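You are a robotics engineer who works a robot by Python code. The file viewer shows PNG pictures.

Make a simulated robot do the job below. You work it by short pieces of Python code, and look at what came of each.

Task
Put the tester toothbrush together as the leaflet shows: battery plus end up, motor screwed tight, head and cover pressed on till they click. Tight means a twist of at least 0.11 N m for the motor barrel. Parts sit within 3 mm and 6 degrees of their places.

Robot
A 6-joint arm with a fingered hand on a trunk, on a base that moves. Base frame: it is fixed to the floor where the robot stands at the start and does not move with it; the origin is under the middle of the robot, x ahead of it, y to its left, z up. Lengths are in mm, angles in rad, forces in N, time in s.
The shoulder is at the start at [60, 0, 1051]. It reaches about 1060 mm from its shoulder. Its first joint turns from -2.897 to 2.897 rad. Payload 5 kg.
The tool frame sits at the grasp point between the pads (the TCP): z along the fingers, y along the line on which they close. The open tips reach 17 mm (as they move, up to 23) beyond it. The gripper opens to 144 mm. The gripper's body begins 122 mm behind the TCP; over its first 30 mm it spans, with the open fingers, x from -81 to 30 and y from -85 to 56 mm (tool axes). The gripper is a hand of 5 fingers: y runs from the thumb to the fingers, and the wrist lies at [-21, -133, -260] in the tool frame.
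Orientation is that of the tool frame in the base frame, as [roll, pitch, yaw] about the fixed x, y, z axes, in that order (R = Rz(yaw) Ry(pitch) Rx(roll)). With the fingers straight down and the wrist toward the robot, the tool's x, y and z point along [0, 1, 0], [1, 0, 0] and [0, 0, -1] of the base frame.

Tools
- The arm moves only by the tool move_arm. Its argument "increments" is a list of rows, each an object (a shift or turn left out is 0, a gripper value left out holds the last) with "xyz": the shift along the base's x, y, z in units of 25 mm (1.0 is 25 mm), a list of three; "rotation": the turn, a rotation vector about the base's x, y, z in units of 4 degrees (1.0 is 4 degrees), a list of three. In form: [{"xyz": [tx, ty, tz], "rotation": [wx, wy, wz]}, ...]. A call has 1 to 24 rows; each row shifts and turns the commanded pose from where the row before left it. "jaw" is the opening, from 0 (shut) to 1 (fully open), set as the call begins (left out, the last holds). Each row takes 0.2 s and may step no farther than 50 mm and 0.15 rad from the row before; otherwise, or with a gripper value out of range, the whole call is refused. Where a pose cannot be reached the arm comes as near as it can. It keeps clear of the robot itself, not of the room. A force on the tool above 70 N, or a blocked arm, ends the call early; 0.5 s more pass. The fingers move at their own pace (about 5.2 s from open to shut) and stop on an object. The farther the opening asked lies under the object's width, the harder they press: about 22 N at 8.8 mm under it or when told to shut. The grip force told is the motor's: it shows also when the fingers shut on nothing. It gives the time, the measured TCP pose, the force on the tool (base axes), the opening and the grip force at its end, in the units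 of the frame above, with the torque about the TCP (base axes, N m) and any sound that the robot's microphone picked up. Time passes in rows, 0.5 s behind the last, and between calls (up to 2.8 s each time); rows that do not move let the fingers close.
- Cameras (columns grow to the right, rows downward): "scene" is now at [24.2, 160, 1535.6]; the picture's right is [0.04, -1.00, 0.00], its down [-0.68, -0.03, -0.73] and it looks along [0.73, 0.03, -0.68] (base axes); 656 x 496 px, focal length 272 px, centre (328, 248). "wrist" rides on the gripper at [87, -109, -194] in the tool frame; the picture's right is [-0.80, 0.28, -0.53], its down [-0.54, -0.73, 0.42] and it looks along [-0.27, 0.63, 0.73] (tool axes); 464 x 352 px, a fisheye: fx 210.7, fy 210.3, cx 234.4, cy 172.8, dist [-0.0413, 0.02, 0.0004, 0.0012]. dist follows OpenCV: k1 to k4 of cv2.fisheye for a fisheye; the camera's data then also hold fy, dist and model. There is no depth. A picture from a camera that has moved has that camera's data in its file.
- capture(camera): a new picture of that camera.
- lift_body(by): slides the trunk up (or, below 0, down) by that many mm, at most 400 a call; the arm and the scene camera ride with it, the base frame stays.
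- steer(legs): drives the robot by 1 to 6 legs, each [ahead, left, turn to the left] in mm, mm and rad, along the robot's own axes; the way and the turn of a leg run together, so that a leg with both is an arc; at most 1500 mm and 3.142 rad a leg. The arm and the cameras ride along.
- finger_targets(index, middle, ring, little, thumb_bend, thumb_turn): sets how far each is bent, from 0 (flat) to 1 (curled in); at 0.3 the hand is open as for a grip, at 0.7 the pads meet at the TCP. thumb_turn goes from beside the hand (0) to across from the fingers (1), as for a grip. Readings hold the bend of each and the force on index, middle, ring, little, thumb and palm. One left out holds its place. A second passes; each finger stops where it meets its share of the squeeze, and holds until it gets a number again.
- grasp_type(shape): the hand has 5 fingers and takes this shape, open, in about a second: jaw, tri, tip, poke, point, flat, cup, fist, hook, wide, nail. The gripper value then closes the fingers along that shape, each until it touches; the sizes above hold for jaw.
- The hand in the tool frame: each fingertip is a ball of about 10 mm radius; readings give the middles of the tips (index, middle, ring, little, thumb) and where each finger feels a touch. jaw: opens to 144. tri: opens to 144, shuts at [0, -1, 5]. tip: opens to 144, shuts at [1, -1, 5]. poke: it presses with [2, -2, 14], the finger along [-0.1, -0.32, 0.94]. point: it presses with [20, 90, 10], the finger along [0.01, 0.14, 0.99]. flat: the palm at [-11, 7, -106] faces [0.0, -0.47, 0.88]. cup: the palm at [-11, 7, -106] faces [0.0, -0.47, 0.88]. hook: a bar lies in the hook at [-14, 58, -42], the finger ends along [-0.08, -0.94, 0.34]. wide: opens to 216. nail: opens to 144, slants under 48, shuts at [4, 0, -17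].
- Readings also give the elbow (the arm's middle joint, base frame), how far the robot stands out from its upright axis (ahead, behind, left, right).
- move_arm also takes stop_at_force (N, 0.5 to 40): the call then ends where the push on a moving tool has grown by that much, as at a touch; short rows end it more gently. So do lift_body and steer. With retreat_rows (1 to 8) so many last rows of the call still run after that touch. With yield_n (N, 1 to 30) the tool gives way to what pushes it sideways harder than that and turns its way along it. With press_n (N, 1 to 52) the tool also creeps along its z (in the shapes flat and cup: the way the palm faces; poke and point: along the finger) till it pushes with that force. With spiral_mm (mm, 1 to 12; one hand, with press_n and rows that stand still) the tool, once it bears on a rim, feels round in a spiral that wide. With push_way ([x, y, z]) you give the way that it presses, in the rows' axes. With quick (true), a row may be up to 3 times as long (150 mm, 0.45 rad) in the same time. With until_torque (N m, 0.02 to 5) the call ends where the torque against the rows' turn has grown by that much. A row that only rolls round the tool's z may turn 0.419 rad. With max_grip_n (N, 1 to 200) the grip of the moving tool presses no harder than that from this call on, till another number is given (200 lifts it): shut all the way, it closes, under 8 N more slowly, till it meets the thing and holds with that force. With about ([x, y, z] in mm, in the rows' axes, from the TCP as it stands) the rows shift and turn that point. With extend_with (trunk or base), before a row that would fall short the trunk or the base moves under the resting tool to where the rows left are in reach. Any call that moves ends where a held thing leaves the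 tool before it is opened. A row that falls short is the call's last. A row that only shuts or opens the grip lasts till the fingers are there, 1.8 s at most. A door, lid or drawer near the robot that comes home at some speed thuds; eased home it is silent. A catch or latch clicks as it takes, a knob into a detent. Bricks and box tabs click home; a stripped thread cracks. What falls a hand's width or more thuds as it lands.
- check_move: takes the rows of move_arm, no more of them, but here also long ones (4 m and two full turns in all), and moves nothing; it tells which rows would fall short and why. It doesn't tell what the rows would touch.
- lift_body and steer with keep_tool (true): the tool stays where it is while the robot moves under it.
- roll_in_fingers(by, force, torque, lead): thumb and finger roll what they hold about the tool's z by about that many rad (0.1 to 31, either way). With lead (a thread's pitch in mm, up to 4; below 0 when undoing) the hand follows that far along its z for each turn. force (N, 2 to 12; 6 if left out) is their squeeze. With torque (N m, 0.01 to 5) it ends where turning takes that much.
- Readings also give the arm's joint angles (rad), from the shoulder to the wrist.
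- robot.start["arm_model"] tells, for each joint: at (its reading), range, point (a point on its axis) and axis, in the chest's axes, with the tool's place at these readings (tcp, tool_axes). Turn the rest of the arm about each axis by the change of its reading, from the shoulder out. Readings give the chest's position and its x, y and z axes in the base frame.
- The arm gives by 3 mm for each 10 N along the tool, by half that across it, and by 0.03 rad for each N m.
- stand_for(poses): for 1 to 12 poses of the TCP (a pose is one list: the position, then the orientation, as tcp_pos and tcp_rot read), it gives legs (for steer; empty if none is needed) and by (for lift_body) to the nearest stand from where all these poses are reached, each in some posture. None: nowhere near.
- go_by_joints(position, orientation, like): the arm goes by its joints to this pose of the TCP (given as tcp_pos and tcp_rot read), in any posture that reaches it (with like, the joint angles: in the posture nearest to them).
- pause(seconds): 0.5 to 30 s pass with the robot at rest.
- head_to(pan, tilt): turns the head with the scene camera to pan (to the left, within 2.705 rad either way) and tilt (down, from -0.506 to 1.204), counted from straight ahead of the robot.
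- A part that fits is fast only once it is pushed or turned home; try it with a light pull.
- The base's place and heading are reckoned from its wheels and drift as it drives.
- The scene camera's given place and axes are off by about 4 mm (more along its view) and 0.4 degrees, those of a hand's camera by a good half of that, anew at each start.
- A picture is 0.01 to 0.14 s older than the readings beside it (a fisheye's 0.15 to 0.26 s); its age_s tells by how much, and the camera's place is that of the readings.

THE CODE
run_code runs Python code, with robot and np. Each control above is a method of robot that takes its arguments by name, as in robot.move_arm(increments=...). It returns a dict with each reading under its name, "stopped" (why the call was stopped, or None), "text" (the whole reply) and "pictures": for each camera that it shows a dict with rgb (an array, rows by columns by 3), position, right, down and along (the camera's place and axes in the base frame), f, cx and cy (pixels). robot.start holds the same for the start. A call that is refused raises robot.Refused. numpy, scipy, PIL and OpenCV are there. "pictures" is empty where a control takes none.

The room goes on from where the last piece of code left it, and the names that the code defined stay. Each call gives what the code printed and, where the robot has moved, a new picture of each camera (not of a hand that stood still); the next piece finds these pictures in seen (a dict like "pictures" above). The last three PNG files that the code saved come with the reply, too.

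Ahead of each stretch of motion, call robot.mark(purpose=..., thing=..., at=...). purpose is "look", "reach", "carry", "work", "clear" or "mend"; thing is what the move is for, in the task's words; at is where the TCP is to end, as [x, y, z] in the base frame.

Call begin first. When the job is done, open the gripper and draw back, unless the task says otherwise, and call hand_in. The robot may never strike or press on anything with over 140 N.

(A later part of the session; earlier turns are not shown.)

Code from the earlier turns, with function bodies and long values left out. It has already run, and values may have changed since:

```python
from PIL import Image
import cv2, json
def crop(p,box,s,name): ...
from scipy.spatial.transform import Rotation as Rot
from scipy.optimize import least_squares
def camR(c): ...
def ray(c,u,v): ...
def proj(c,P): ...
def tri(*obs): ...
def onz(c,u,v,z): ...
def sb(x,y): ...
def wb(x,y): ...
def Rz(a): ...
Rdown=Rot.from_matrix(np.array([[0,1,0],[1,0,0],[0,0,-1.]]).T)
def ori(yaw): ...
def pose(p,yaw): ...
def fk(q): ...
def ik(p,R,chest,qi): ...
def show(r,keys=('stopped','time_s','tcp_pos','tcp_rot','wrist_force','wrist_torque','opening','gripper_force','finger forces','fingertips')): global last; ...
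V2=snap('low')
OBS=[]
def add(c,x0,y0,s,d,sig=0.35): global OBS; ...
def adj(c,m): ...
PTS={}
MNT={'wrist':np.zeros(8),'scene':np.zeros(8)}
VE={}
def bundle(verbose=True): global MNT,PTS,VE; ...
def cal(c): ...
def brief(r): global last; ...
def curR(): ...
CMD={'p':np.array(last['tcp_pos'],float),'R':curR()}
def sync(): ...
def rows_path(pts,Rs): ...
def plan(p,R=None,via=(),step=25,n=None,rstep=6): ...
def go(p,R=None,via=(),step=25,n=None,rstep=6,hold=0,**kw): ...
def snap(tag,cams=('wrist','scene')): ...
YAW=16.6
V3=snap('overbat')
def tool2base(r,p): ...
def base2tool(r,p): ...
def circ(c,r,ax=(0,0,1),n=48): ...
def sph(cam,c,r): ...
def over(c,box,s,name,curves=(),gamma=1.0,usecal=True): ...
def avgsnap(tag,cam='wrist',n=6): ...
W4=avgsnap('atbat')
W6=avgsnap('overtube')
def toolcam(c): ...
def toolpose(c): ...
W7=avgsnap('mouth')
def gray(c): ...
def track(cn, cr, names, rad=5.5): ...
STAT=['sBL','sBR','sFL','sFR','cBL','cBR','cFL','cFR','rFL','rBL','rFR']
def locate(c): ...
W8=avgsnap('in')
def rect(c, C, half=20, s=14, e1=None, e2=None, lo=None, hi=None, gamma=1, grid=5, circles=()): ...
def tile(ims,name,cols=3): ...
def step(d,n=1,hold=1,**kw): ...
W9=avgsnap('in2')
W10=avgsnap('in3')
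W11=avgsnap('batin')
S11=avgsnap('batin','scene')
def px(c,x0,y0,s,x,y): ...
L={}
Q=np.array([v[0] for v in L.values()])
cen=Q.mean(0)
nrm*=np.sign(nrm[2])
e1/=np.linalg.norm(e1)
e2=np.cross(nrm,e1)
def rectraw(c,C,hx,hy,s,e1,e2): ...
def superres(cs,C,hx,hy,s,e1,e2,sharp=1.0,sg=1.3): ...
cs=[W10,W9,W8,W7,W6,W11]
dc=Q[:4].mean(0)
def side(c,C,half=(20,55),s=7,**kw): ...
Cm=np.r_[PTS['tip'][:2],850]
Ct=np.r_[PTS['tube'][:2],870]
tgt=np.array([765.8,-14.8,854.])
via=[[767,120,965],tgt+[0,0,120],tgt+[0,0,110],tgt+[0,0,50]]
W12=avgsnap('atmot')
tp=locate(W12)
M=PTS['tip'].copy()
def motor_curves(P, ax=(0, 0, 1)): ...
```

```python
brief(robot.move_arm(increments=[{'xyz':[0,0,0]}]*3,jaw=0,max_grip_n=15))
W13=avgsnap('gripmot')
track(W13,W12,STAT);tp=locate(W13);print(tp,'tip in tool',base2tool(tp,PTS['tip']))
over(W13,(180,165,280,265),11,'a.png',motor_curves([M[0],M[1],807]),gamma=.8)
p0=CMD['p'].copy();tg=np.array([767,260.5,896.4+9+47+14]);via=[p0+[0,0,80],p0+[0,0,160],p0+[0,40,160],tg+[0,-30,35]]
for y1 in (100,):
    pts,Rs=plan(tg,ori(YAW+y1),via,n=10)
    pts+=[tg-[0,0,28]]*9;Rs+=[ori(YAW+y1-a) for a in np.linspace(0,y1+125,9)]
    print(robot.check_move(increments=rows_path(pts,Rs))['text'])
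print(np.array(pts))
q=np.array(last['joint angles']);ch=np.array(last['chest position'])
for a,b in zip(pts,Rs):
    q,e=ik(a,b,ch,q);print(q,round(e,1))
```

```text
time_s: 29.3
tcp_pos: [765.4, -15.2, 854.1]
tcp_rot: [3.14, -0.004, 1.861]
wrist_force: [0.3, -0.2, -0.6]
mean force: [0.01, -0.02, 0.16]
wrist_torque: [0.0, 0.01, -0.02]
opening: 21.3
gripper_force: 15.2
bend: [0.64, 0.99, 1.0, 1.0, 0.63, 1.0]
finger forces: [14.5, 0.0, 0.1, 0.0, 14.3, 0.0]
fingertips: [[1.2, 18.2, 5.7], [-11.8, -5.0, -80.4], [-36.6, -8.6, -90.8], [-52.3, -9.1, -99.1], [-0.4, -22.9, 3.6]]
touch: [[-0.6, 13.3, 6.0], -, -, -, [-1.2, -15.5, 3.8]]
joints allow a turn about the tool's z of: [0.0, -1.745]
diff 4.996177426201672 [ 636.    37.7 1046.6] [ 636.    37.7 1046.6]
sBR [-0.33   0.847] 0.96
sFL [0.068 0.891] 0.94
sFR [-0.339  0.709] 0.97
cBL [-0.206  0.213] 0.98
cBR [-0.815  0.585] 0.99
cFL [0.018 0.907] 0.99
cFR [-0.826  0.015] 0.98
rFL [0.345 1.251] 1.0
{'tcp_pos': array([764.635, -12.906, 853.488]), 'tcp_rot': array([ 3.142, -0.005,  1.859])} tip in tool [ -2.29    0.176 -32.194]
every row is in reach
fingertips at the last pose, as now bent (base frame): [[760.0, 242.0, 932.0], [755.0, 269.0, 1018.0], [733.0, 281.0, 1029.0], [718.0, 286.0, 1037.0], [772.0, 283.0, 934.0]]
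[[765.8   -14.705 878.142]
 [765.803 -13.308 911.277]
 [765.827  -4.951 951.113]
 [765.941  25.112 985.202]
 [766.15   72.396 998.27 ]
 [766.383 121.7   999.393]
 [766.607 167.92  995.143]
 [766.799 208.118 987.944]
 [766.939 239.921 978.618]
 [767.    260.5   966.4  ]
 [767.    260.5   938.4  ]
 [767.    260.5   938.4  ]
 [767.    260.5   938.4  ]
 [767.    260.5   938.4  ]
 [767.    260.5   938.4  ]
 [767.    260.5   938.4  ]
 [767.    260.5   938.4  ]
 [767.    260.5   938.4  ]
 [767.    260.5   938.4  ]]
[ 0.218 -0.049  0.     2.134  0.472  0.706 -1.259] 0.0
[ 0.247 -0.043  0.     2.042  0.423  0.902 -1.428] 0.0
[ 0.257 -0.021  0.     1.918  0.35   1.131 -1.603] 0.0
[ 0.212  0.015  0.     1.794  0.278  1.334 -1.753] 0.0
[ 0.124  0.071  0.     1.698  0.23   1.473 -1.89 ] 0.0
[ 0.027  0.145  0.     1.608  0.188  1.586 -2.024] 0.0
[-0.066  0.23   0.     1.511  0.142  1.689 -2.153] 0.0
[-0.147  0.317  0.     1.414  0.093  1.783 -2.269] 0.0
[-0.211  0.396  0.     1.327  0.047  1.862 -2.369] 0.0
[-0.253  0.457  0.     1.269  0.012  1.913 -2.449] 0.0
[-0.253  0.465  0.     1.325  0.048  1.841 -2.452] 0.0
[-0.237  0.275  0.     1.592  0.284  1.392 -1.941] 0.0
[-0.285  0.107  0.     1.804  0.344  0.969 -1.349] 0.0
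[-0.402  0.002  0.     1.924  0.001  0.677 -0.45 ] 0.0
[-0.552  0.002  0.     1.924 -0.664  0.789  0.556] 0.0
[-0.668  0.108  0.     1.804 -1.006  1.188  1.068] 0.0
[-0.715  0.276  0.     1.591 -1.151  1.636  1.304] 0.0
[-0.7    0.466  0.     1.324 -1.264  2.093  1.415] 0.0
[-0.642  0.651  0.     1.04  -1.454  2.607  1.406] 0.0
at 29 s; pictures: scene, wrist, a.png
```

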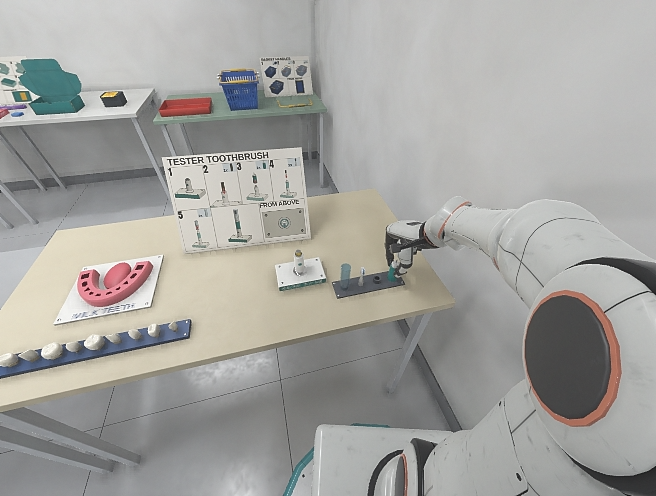

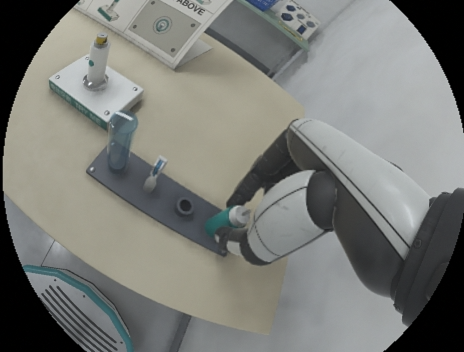

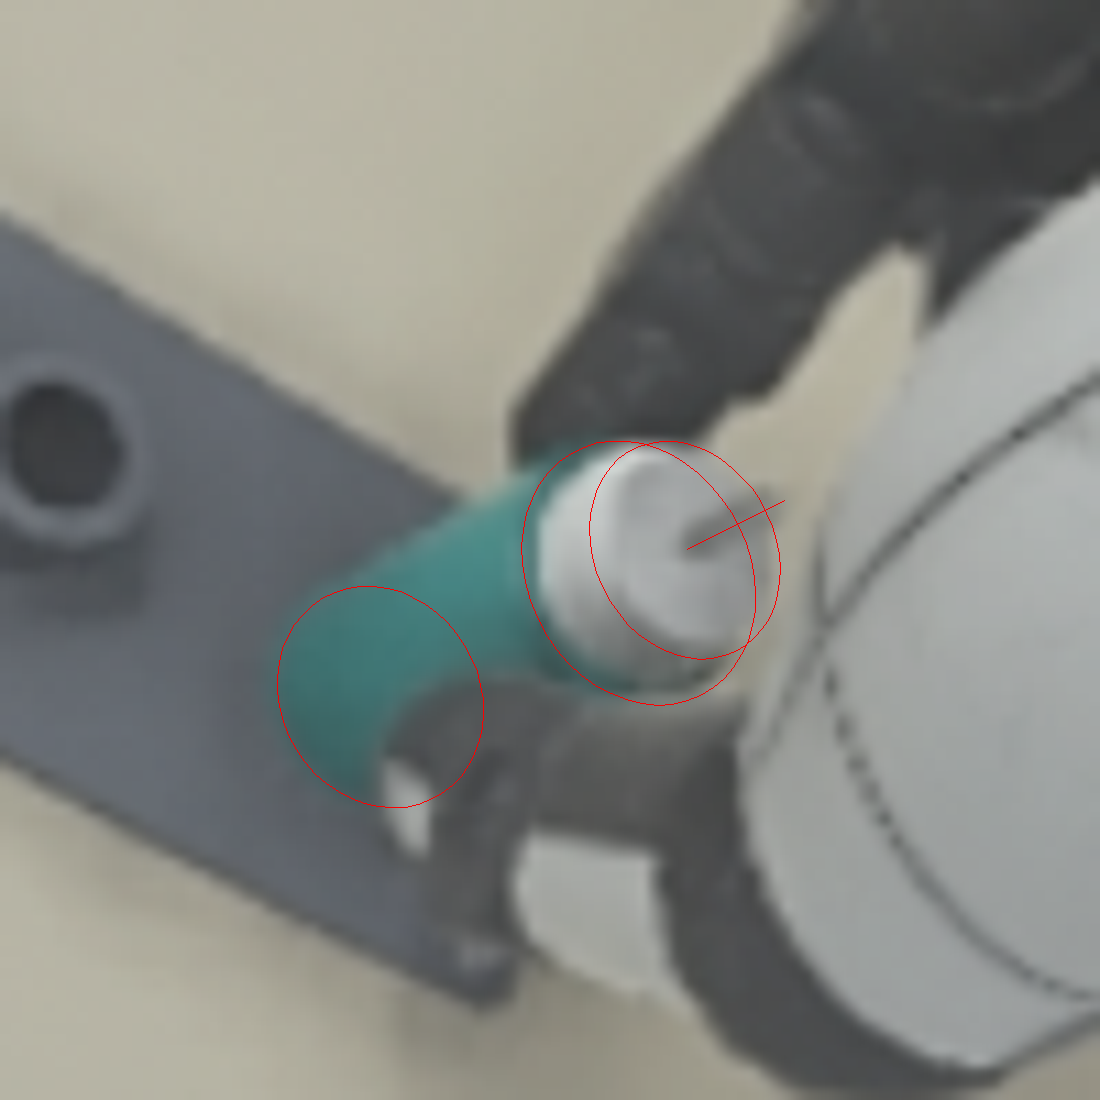

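```python
Y1=YAW+100
moff=np.array([-1.5,-0.3,0])
tg=np.array([766.5,260.6,961.])-ori(Y1).apply(moff)
robot.mark(purpose='carry',thing='motor barrel',at=[float(tg[0]),float(tg[1]),940])
via=[p0+[0,0,80],p0+[0,0,150],p0+[0,40,150],tg+[0,-30,35]]
n=20;pts,_=plan(tg,ori(Y1),via,n=n)
u=np.clip((np.arange(1,n+1)-2)/(n-2),0,1);u=.6*u+.4*(1-np.cos(np.pi*u))/2
Rs=[ori(YAW+100*x) for x in u]
brief(robot.move_arm(increments=rows_path(pts,Rs)+[{'xyz':[0,0,0]}]));CMD['p']=tg;CMD['R']=ori(Y1)
W14=avgsnap('motover');S14=avgsnap('motover','scene')
over(W14,(120,150,300,330),6,'b.png',[PTS[k] for k in STAT])
over(W14,(170,170,270,270),11,'a.png',gamma=.8)
over(S14,(265,215,335,295),13,'c.png',gamma=.8)
```

```text
time_s: 34.5
tcp_pos: [763.0, 260.3, 959.7]
tcp_rot: [3.137, -0.007, -2.682]
wrist_force: [0.5, 0.3, 0.3]
wrist_torque: [0.02, -0.01, -0.01]
opening: 21.3
gripper_force: 14.6
bend: [0.64, 1.0, 1.0, 1.0, 0.63, 1.0]
finger forces: [14.5, 0.1, 0.0, 0.1, 14.4, 0.0]
fingertips: [[1.2, 18.2, 5.7], [-11.7, -2.6, -83.9], [-35.8, -5.7, -93.6], [-51.9, -8.2, -99.6], [-0.4, -22.9, 3.6]]
touch: [[-1.3, 13.4, 5.2], -, -, -, [-1.5, -14.9, 3.9]]
joints allow a turn about the tool's z of: [4.014, -0.349]
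diff 0.7604452390282131 [ 735.8  124.7 1153.9] [ 735.8  124.7 1153.9]
diff 0.8878169666273276 [ 227.9  160.6 1435.8] [ 227.9  160.6 1435.8]
at 35 s; pictures: scene, wrist, b.png, a.png, c.png
```

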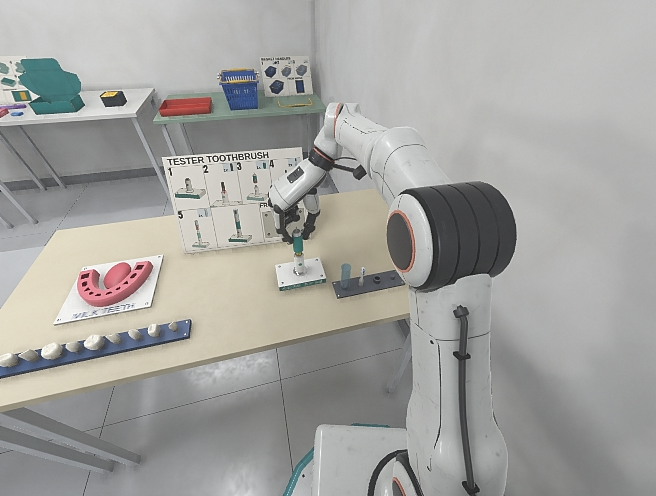

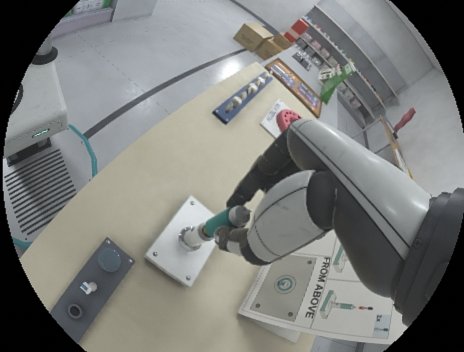

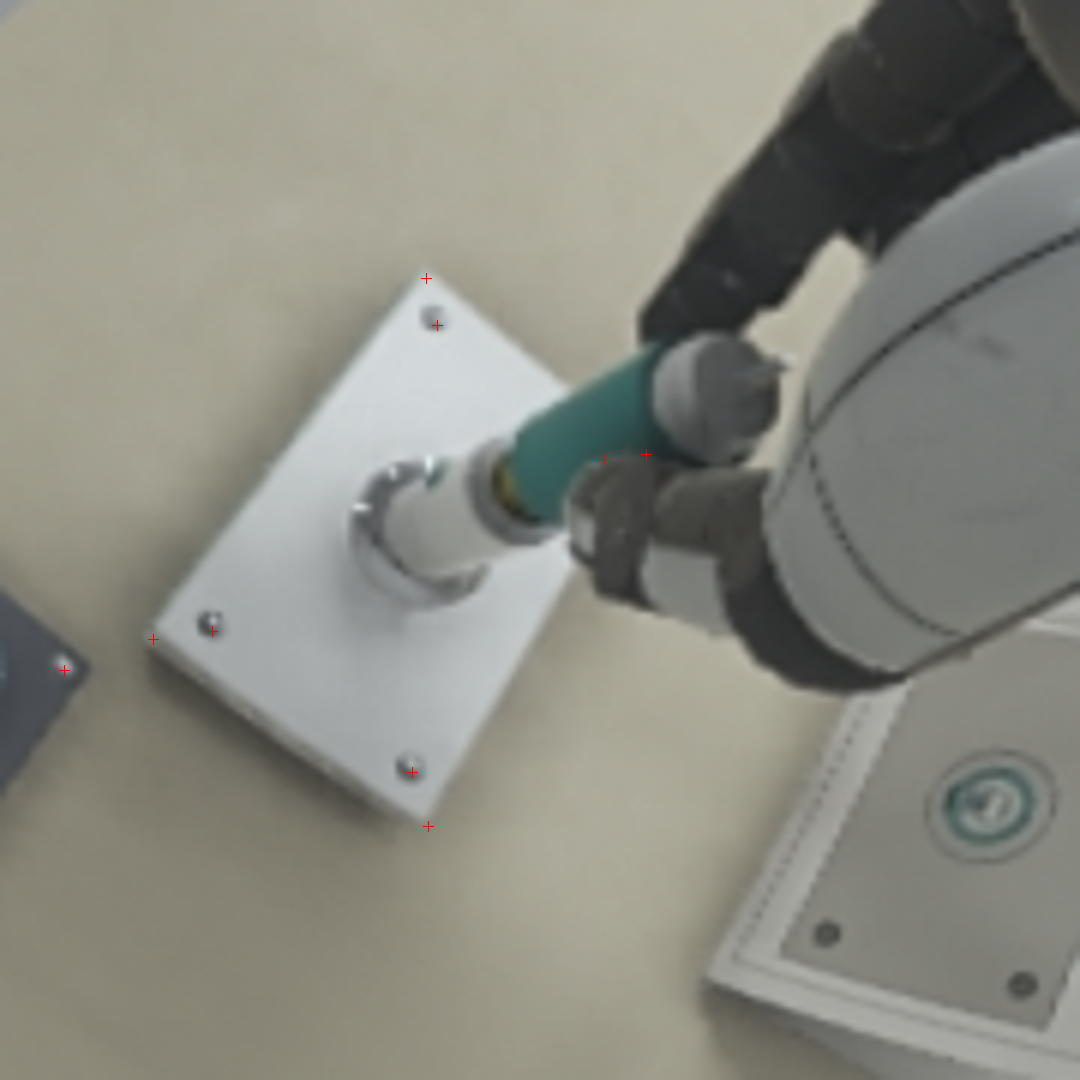

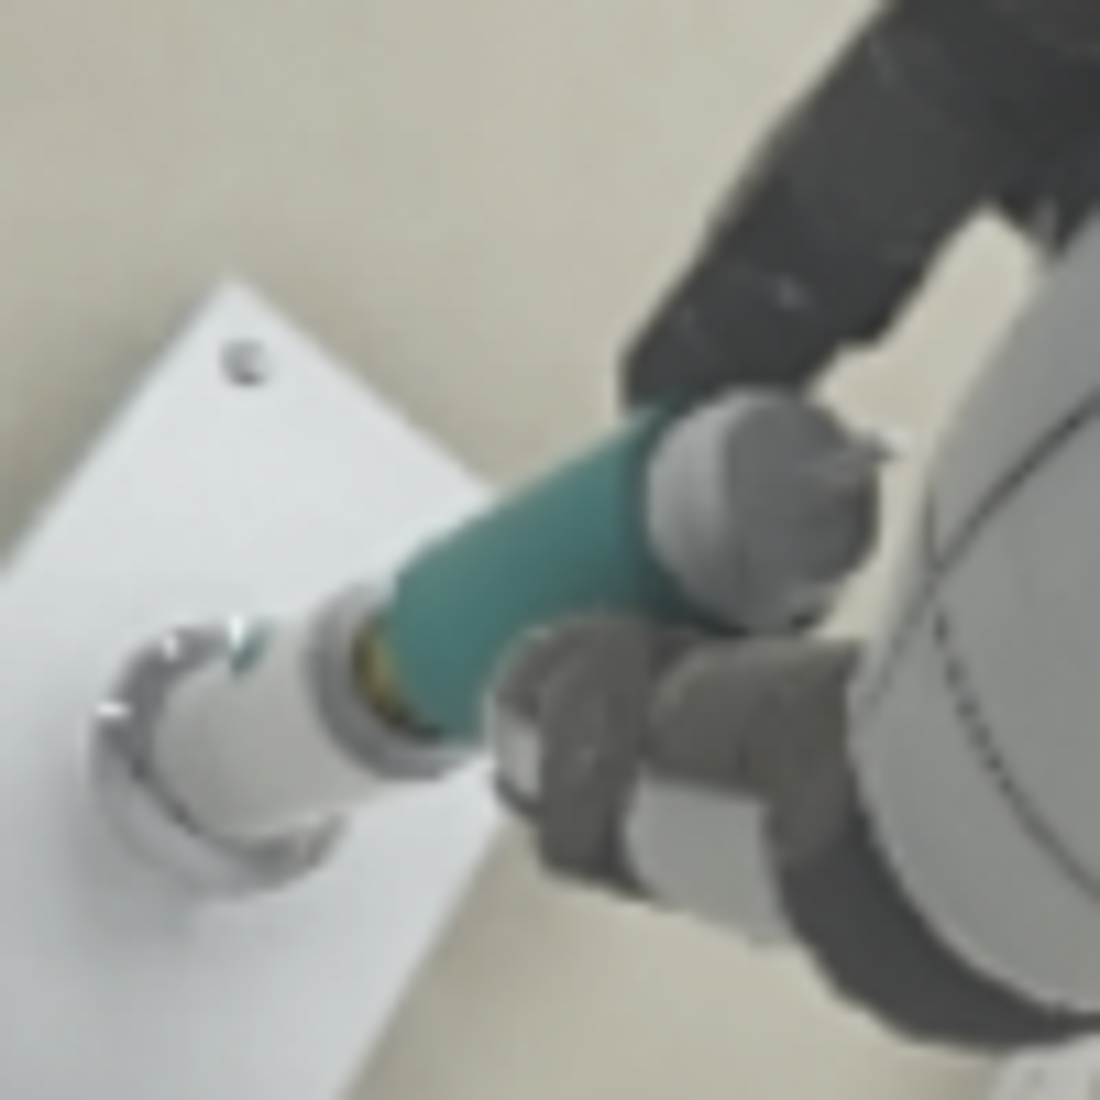

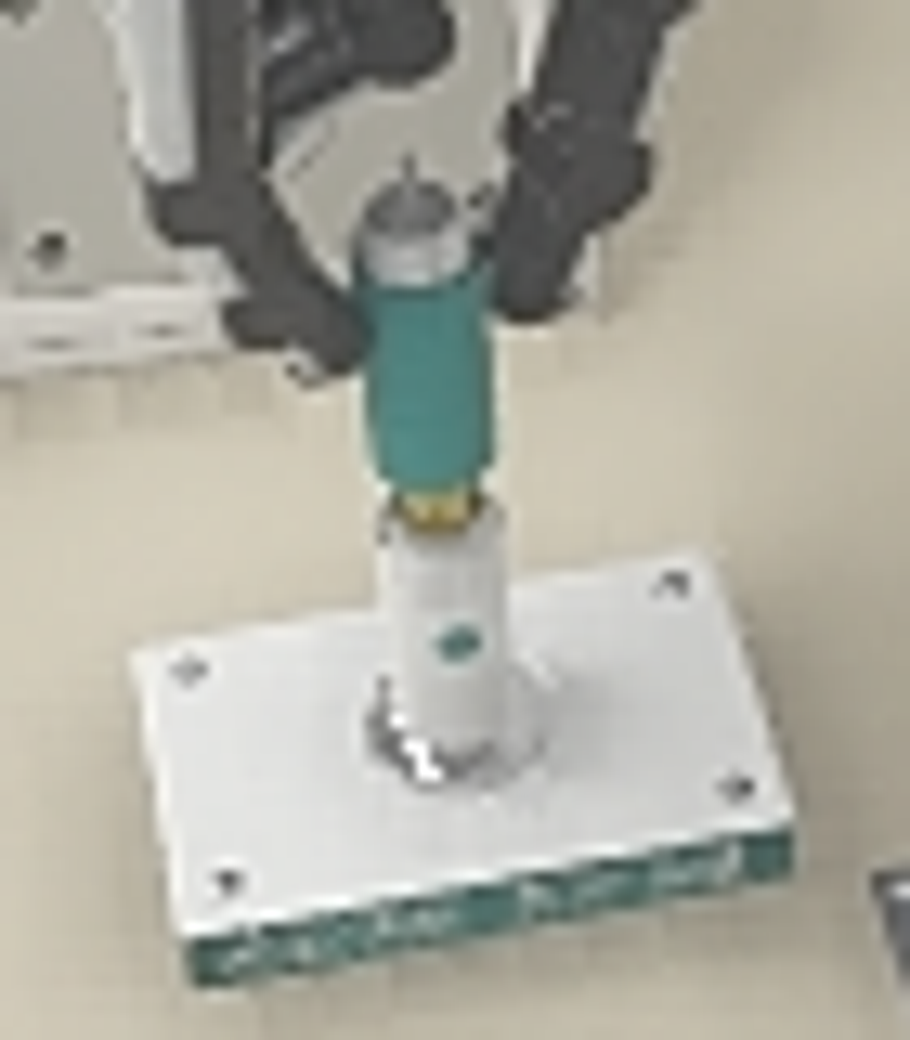

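```python
W14b=avgsnap('motover');S14b=avgsnap('motover','scene')
add(W14,120,150,6,{'sFL':(433,318),'sFR':(211,623),'sBR':(410,768),'cFL':(426,266),'cFR':(150,633),'cBR':(429,821),'rBL':(64,665)})
print('shift of later picture');track(W14b,W14,STAT)
OBS=[o for o in OBS if not any(o[0] is c for c in (W7,W8,W9,W13,W14b))]
add(W12,180,165,11,{'tip':(762,488)})
import inspect
def bundle(verbose=True):
    global PTS,MNT,VE
    names=sorted({o[1] for o in OBS});cams=[]
    for o in OBS:
        if not any(o[0] is c for c in cams):cams.append(o[0])
    P0=np.array([PTS[n] if n in PTS else tri(*[(o[0],*o[2]) for o in OBS if o[1]==n])[0] for n in names])
    by=[[o for o in OBS if o[0] is c] for c in cams]
    ii=[[names.index(o[1]) for o in b] for b in by];uv=[np.array([o[2] for o in b]) for b in by];sg=[np.array([o[3] for o in b])[:,None]*.7 for b in by]
    sw=np.array([1.4,1.4,2.2,.003,.003,.003,.3,.3]);ss=np.array([3,3,5,.006,.006,.006,.5,.5]);sv=np.array([1,1,1,.0015,.0015,.0015]);so=np.array([3,3,.004])
    n=len(names)*3
    def un(x): return x[:n].reshape(-1,3),{'wrist':x[n:n+8]*sw,'scene':x[n+8:n+16]*ss},x[n+16:n+19]*so,x[n+19:].reshape(-1,6)*sv
    def f(x,pr=False):
        P,M,od,E=un(x);res=[x[n:]];g=lambda k:P[names.index(k)]
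        for j,c in enumerate(cams):
            Q=P[ii[j]]
            if c['tag']=='start':Q=Rot.from_rotvec([0,0,od[2]]).apply(Q)+[od[0],od[1],0]
            e=proj(adj(adj(c,M[c['cam']]),E[j]),Q)-uv[j];res.append((e/sg[j]).ravel())
            if pr:print(c['tag'],c['cam'],'rms %.2f'%np.sqrt((e**2).mean()),E[j][:3],E[j][3:]*1000)
        for grp in (['sBL','sBR','sFL','sFR'],['cBL','cBR','cFL','cFR'],['rFL','rBL','rFR']):
            z=np.array([g(k)[2] for k in grp]);res.append((z-z.mean())/.2)
        res.append(((g('sBL')+g('sBR')+g('sFL')+g('sFR'))/4-g('tube'))[:2]/.25)
        return np.concatenate(res)
    s=least_squares(f,np.r_[P0.ravel(),np.zeros(19+6*len(cams))],loss='soft_l1',f_scale=2)
    P,MNT,od,E=un(s.x);PTS=dict(zip(names,P));VE={id(c):E[j] for j,c in enumerate(cams)}
    sd=np.sqrt(np.diag(np.linalg.inv(s.jac.T@s.jac)))
    if verbose:
        f(s.x,True);print({k:(v[:3],v[3:6]*1000,v[6:]) for k,v in MNT.items()},od)
        for i,k in enumerate(names):print(k,PTS[k],sd[3*i:3*i+3])
bundle()
tp=toolpose(W14);print(tp,'tube in tool',base2tool(tp,PTS['tube']))
print('W10 tube in tool',base2tool(toolpose(W10),PTS['tube']),'W12 tip in tool',base2tool(toolpose(W12),PTS['tip']))
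Ct=np.r_[PTS['tube'][:2],920]
tile([side(c,Ct,half=(22,85),s=6) for c in (W14,S14b)],'c.png',4)
```

```text
diff 3.7504306263061653 [ 735.8  124.7 1153.9] [ 735.8  124.7 1153.9]
diff 0.8883568548387096 [ 227.9  160.6 1435.8] [ 227.9  160.6 1435.8]
shift of later picture
sBR [-0.452 -0.806] 1.0
sFL [-0.67  -1.178] 1.0
sFR [-0.286 -1.344] 1.0
cBR [ 0.18  -0.902] 1.0
cFL [-0.141 -2.191] 1.0
cFR [-0.644 -1.061] 1.0
rBL [-0.151 -0.926] 1.0
start scene rms 0.18 [0.125 0.208 0.053] [-0.477  0.418 -0.385]
start wrist rms 0.20 [ 0.35  -0.261 -0.02 ] [ 0.5    0.264 -0.827]
low wrist rms 0.18 [ 0.085 -0.324 -1.617] [ 1.019 -0.694  1.693]
drive wrist rms 0.20 [ 1.334  0.512 -1.001] [ 0.208 -0.025 -1.48 ]
low scene rms 0.14 [ 0.068 -0.083  0.044] [ 0.037 -0.114  0.04 ]
overbat wrist rms 0.21 [-0.349 -0.849  0.19 ] [ 0.37  -0.824 -0.858]
atbat wrist rms 0.18 [-1.515 -0.784  0.595] [-0.168 -1.242 -0.152]
overtube wrist rms 0.21 [-0.395  0.555  0.882] [ 0.249  0.076 -0.876]
in3 wrist rms 0.19 [ 0.192 -0.302  0.247] [-0.107  0.537  0.521]
batin wrist rms 0.16 [0.184 1.134 0.609] [-1.176  0.768  0.489]
atmot wrist rms 0.26 [ 0.881  0.088 -1.431] [0.25  0.134 1.785]
motover wrist rms 0.27 [-0.241  0.648  1.039] [-0.772  0.227  0.623]
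{'wrist': (array([ 1.147,  0.675, -0.086]), array([ 1.718, -2.998,  3.01 ]), array([0.173, 0.045])), 'scene': (array([1.829, 1.133, 2.447]), array([-8.509,  5.241, -6.145]), array([-0.149, -0.191]))} [-1.634  2.557 -0.005]
bat [750.254  32.741 856.683] [1.087 0.877 2.263]
cBL [788.623 339.543 821.336] [0.967 0.913 2.055]
cBR [828.198 208.06  821.197] [0.949 0.85  2.055]
cFL [704.138 313.766 821.083] [0.854 0.837 2.045]
cFR [743.606 181.029 821.357] [0.809 0.759 2.04 ]
cov [722.764 127.12  894.729] [0.831 0.762 1.965]
rBL [737.283 157.246 807.445] [0.816 0.76  2.046]
rFL [693.576 143.746 807.334] [0.791 0.751 2.042]
rFR [749.477 -43.106 807.285] [1.004 1.001 2.054]
sBL [780.712 324.428 823.943] [0.938 0.88  2.048]
sBR [813.494 214.067 823.888] [0.912 0.83  2.048]
sFL [718.029 305.465 823.819] [0.846 0.82  2.037]
sFR [750.752 195.223 823.884] [0.812 0.76  2.034]
tip [765.082 -15.361 885.844] [1.084 0.975 2.101]
tube [766.004 259.81  897.139] [0.864 0.806 1.956]
{'tcp_pos': array([764.091, 260.246, 959.031]), 'tcp_rot': array([ 3.139, -0.006, -2.683])} tube in tool [-1.915 -1.381 61.878]
W10 tube in tool [-1.921 -0.547 17.985] W12 tip in tool [ -1.862   0.826 -31.609]
at 35 s; pictures: c.png
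```

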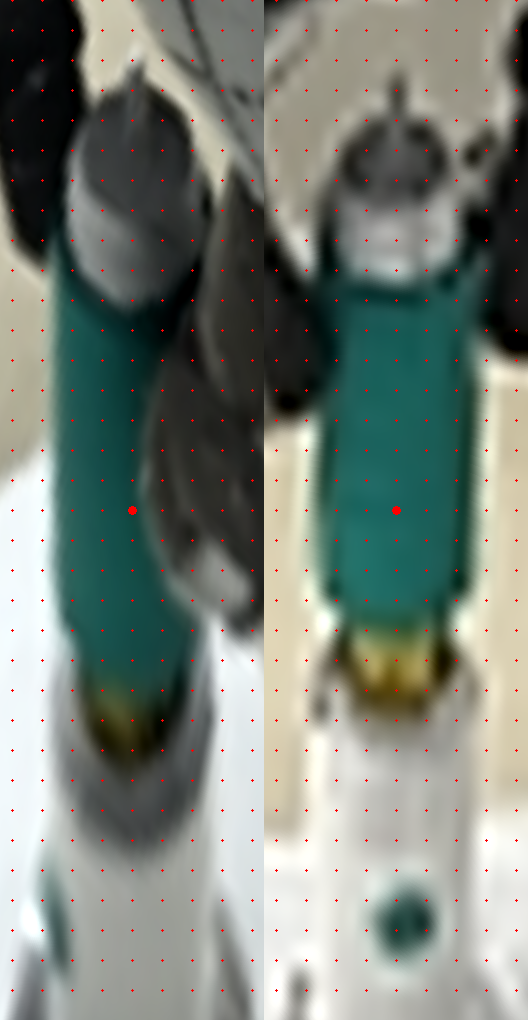

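```python
step([0.3,0,-12],n=3,hold=1,stop_at_force=3)
def look(tag,ref,C=None,half=(22,60),s=8):
    w=avgsnap(tag);sc=avgsnap(tag,'scene')
    import io,contextlib
    with contextlib.redirect_stdout(io.StringIO()): k=track(w,ref,STAT)
    if len(k)>=3:
        tp=locate(w)
    else: tp=toolpose(w)
    print(len(k),'features',tp,'tube in tool',base2tool(tp,PTS['tube']))
    if C is not None: tile([side(c,C,half=half,s=s) for c in (w,sc)],'c.png',4)
    return w,sc,tp
W15,S15,tp=look('motneck',W14,np.r_[PTS['tube'][:2],900])
over(W15,(180,185,260,265),13,'a.png',gamma=.8)
```

```text
time_s: 35.5
tcp_pos: [764.1, 260.4, 947.9]
tcp_rot: [3.139, -0.007, -2.681]
wrist_force: [0.7, -0.2, 0.1]
wrist_torque: [-0.02, 0.0, -0.02]
opening: 21.3
gripper_force: 15.0
bend: [0.64, 1.0, 1.0, 1.0, 0.63, 1.0]
finger forces: [14.5, 0.0, 0.1, 0.1, 14.3, 0.1]
fingertips: [[1.2, 18.2, 5.7], [-11.7, -2.6, -83.9], [-35.8, -5.7, -93.6], [-51.9, -8.2, -99.6], [-0.4, -22.9, 3.6]]
touch: [[-0.8, 12.6, 5.9], -, -, -, [-0.6, -14.5, 3.4]]
joints allow a turn about the tool's z of: [4.014, -0.349]
diff 13.480497322361547 [ 735.9  123.8 1142.6] [ 735.9  123.8 1142.6]
diff 0.8875649504982953 [ 227.9  160.7 1435.8] [ 227.9  160.7 1435.8]
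7 features {'tcp_pos': array([764.325, 259.025, 948.708]), 'tcp_rot': array([ 3.14 , -0.006, -2.683])} tube in tool [-2.151 -0.132 51.556]
at 36 s; pictures: scene, wrist, c.png, a.png
```

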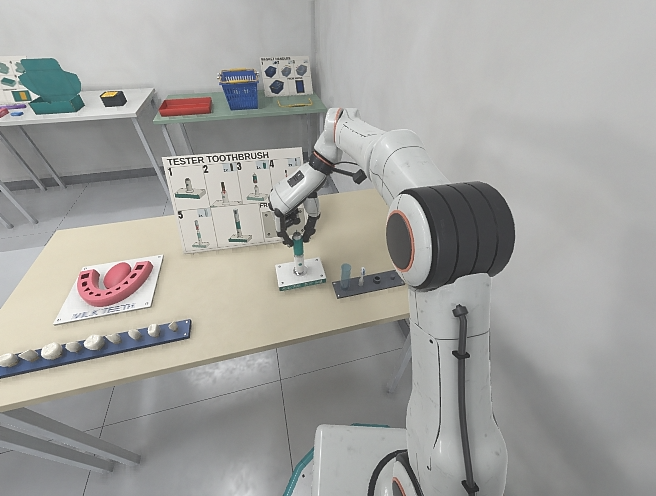

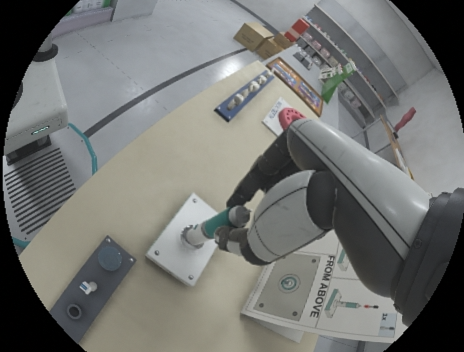

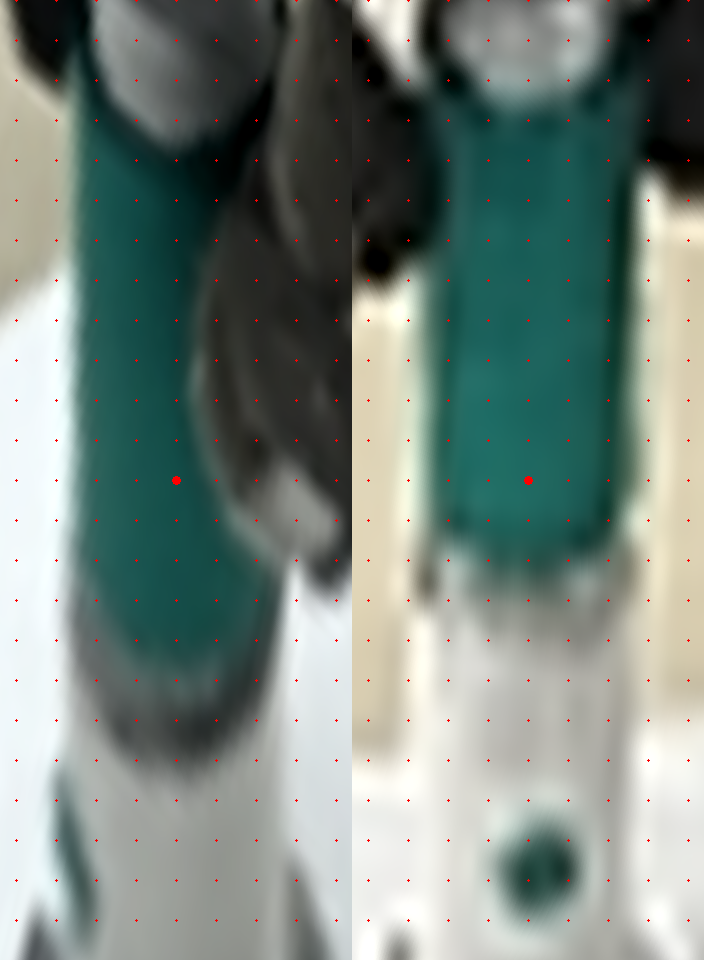

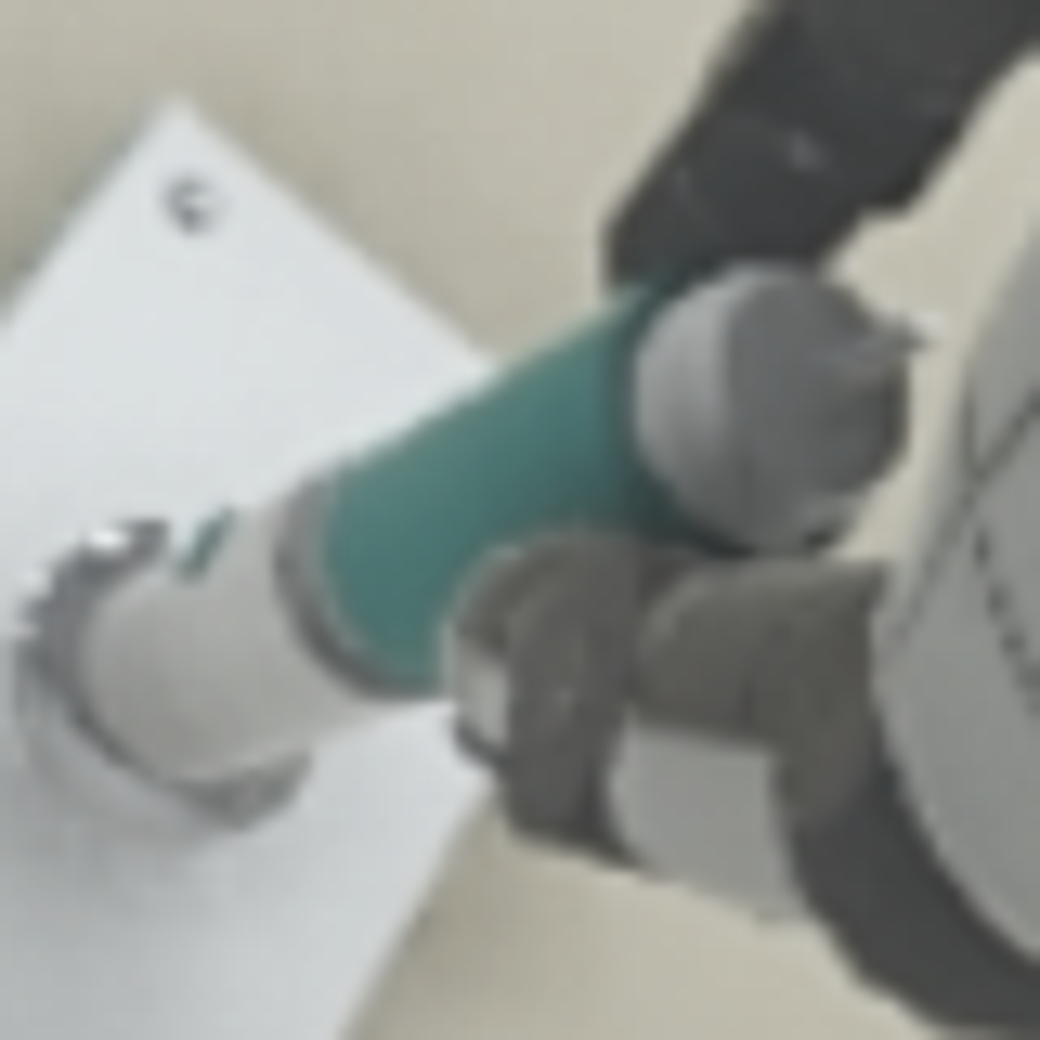

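```python
pc=CMD['p'].copy()
rows=[{'xyz':[0,.4/25,-2/25]}]+[{'xyz':[0,0,-1.5/25]}]*8
brief(robot.move_arm(increments=rows,stop_at_force=3.5));sync()
W16,S16,tp=look('motset',W14,np.r_[PTS['tube'][:2],900])
over(W16,(180,185,260,265),13,'a.png',gamma=.8)
```

```text
time_s: 37.1
tcp_pos: [762.8, 259.6, 942.3]
tcp_rot: [3.139, -0.007, -2.681]
wrist_force: [-2.2, 0.1, 1.2]
wrist_torque: [0.04, 0.0, -0.02]
opening: 20.9
gripper_force: 15.1
bend: [0.64, 1.0, 1.0, 1.0, 0.63, 1.0]
finger forces: [14.7, 0.0, 0.1, 0.0, 14.2, 0.1]
fingertips: [[1.2, 18.2, 5.7], [-11.7, -2.6, -83.9], [-35.8, -5.7, -93.6], [-51.9, -8.2, -99.6], [-0.4, -22.9, 3.6]]
touch: [[-0.4, 12.8, 5.7], -, -, -, [-0.3, -14.8, 4.7]]
joints allow a turn about the tool's z of: [4.014, -0.349]
stopped in row 5: the force on the tool changed by as much as was asked; the commanded pose now lies on the row's line, as far along as the tool got
diff 6.033878657262278 [ 735.7  123.8 1136.4] [ 735.7  123.8 1136.4]
diff 0.8881243033700499 [ 227.6  160.6 1435.9] [ 227.6  160.6 1435.9]
7 features {'tcp_pos': array([763.716, 259.142, 942.341]), 'tcp_rot': array([ 3.139, -0.007, -2.684])} tube in tool [-2.642 -0.543 45.184]
at 37 s; pictures: scene, wrist, c.png, a.png
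```

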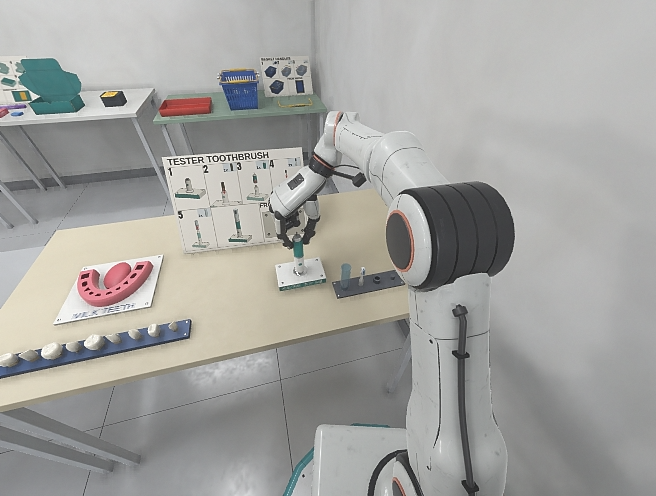

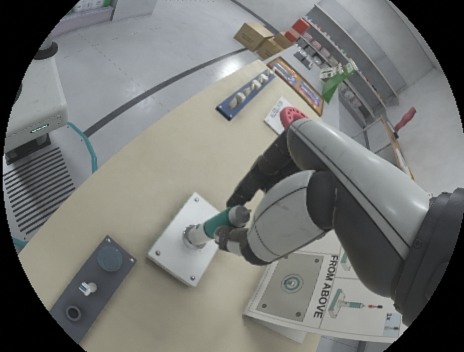

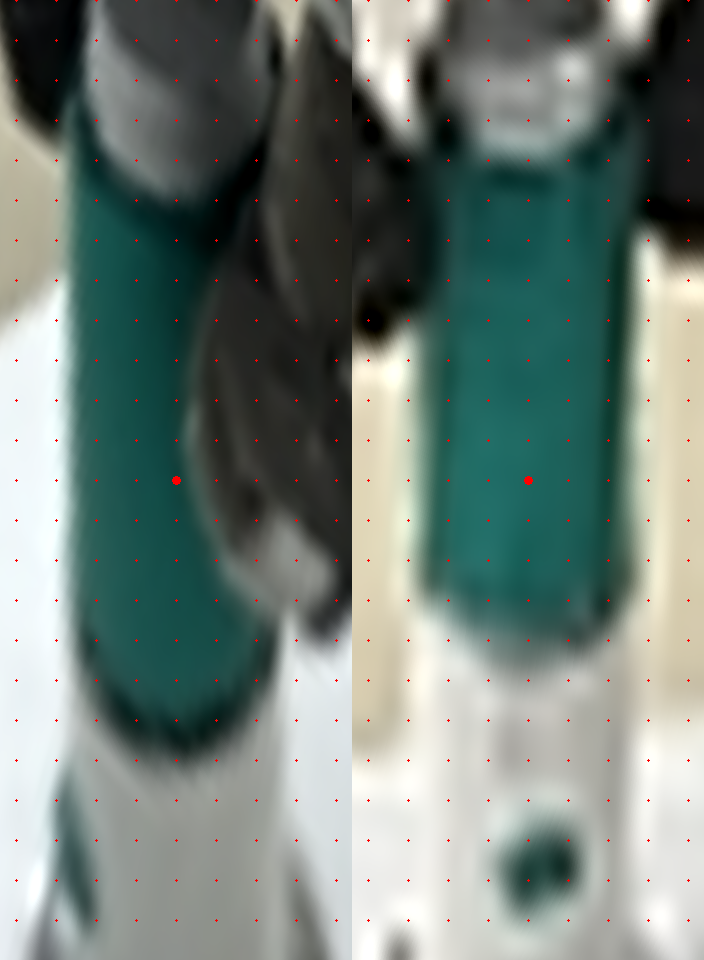

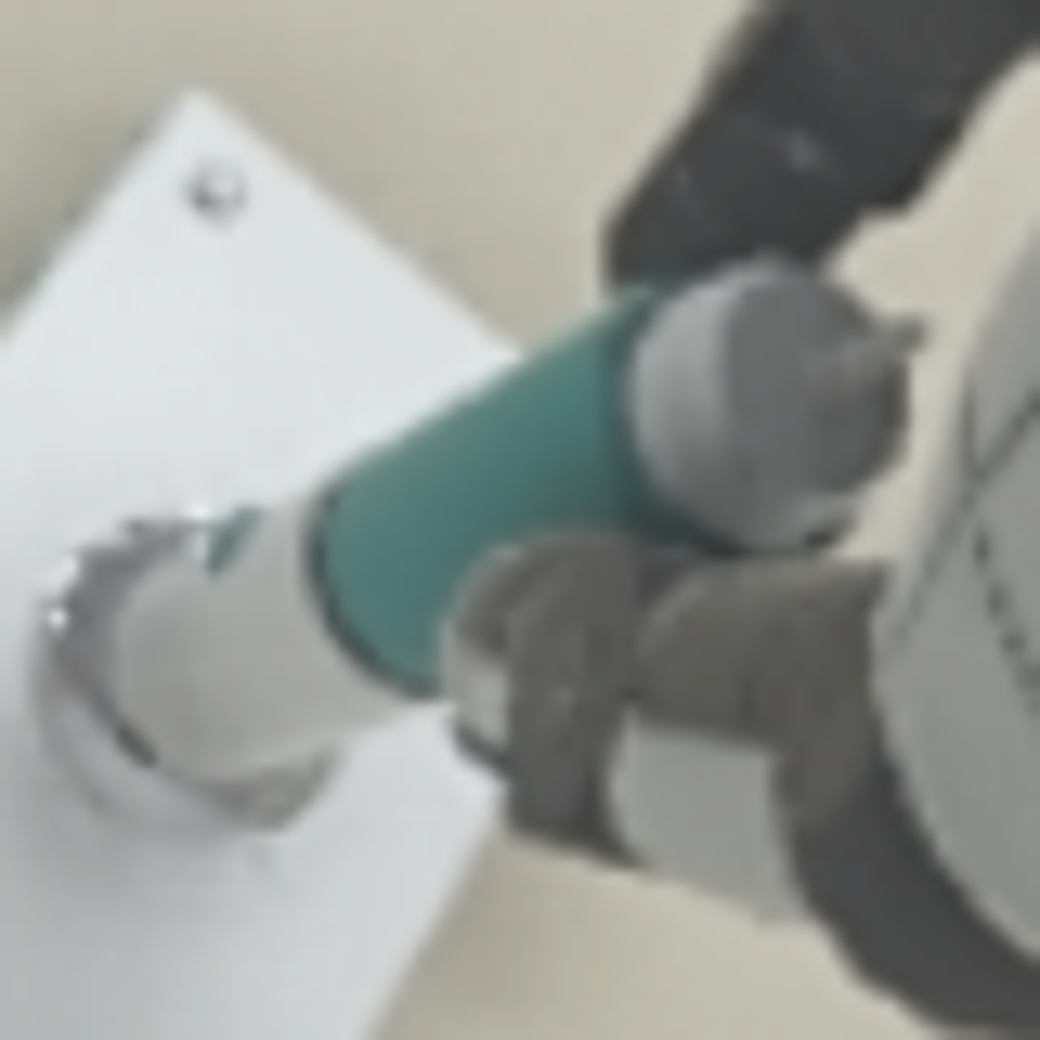

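```python
robot.mark(purpose='work',thing='motor barrel',at=[766,260,939])
moff=np.array([-1.8,-0.8,0])
def turn(deg,n,shift=(0,0,0),**kw):
    rows=[{'xyz':(np.array(shift)/n/25).tolist(),'rotation':[0,0,deg/n/4]}]*n
    r=robot.move_arm(increments=rows,about=curR().apply(moff).tolist(),**kw);brief(r);sync();print('yaw',yawnow());return r
def yawnow(): return np.degrees((curR()*Rdown.inv()).as_rotvec()[2])
turn(-80,10,shift=(-0.5,0,0),press_n=4,until_torque=0.09,max_grip_n=12)
W17,S17,tp=look('turn1',W6,np.r_[PTS['tube'][:2],900])
over(W17,(180,185,260,265),13,'a.png',gamma=.8)
```

```text
time_s: 39.6
tcp_pos: [763.3, 261.5, 941.4]
tcp_rot: [3.14, -0.004, 2.207]
wrist_force: [0.0, 1.9, 2.5]
wrist_torque: [0.01, -0.04, 0.05]
opening: 20.9
gripper_force: 12.5
bend: [0.64, 1.0, 1.0, 1.0, 0.63, 1.0]
finger forces: [13.1, 0.0, 0.1, 0.0, 11.1, 0.0]
fingertips: [[1.2, 18.2, 5.7], [-11.7, -2.6, -83.9], [-35.8, -5.7, -93.6], [-51.9, -8.2, -99.6], [-0.4, -23.2, 4.1]]
touch: [[-0.9, 12.5, 4.6], -, -, -, [-2.2, -15.5, 4.5]]
joints allow a turn about the tool's z of: [2.618, -1.745]
yaw 36.451545802413094
diff 4.249691826671891 [ 626.3  266.5 1136.2] [ 626.3  266.5 1136.2]
diff 0.8882871918436926 [ 227.   160.6 1435.9] [ 227.   160.6 1435.9]
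code18:18: RuntimeWarning: invalid value encountered in divide
  b=map_coordinates(sp,(un+d)[:,::-1].T,order=3,prefilter=False);return -np.mean(a*(b-b.mean())/b.std())
8 features {'tcp_pos': array([763.984, 262.735, 941.874]), 'tcp_rot': array([-3.14 , -0.004,  2.211])} tube in tool [-3.747 -0.078 44.719]
at 40 s; pictures: scene, wrist, c.png, a.png
```

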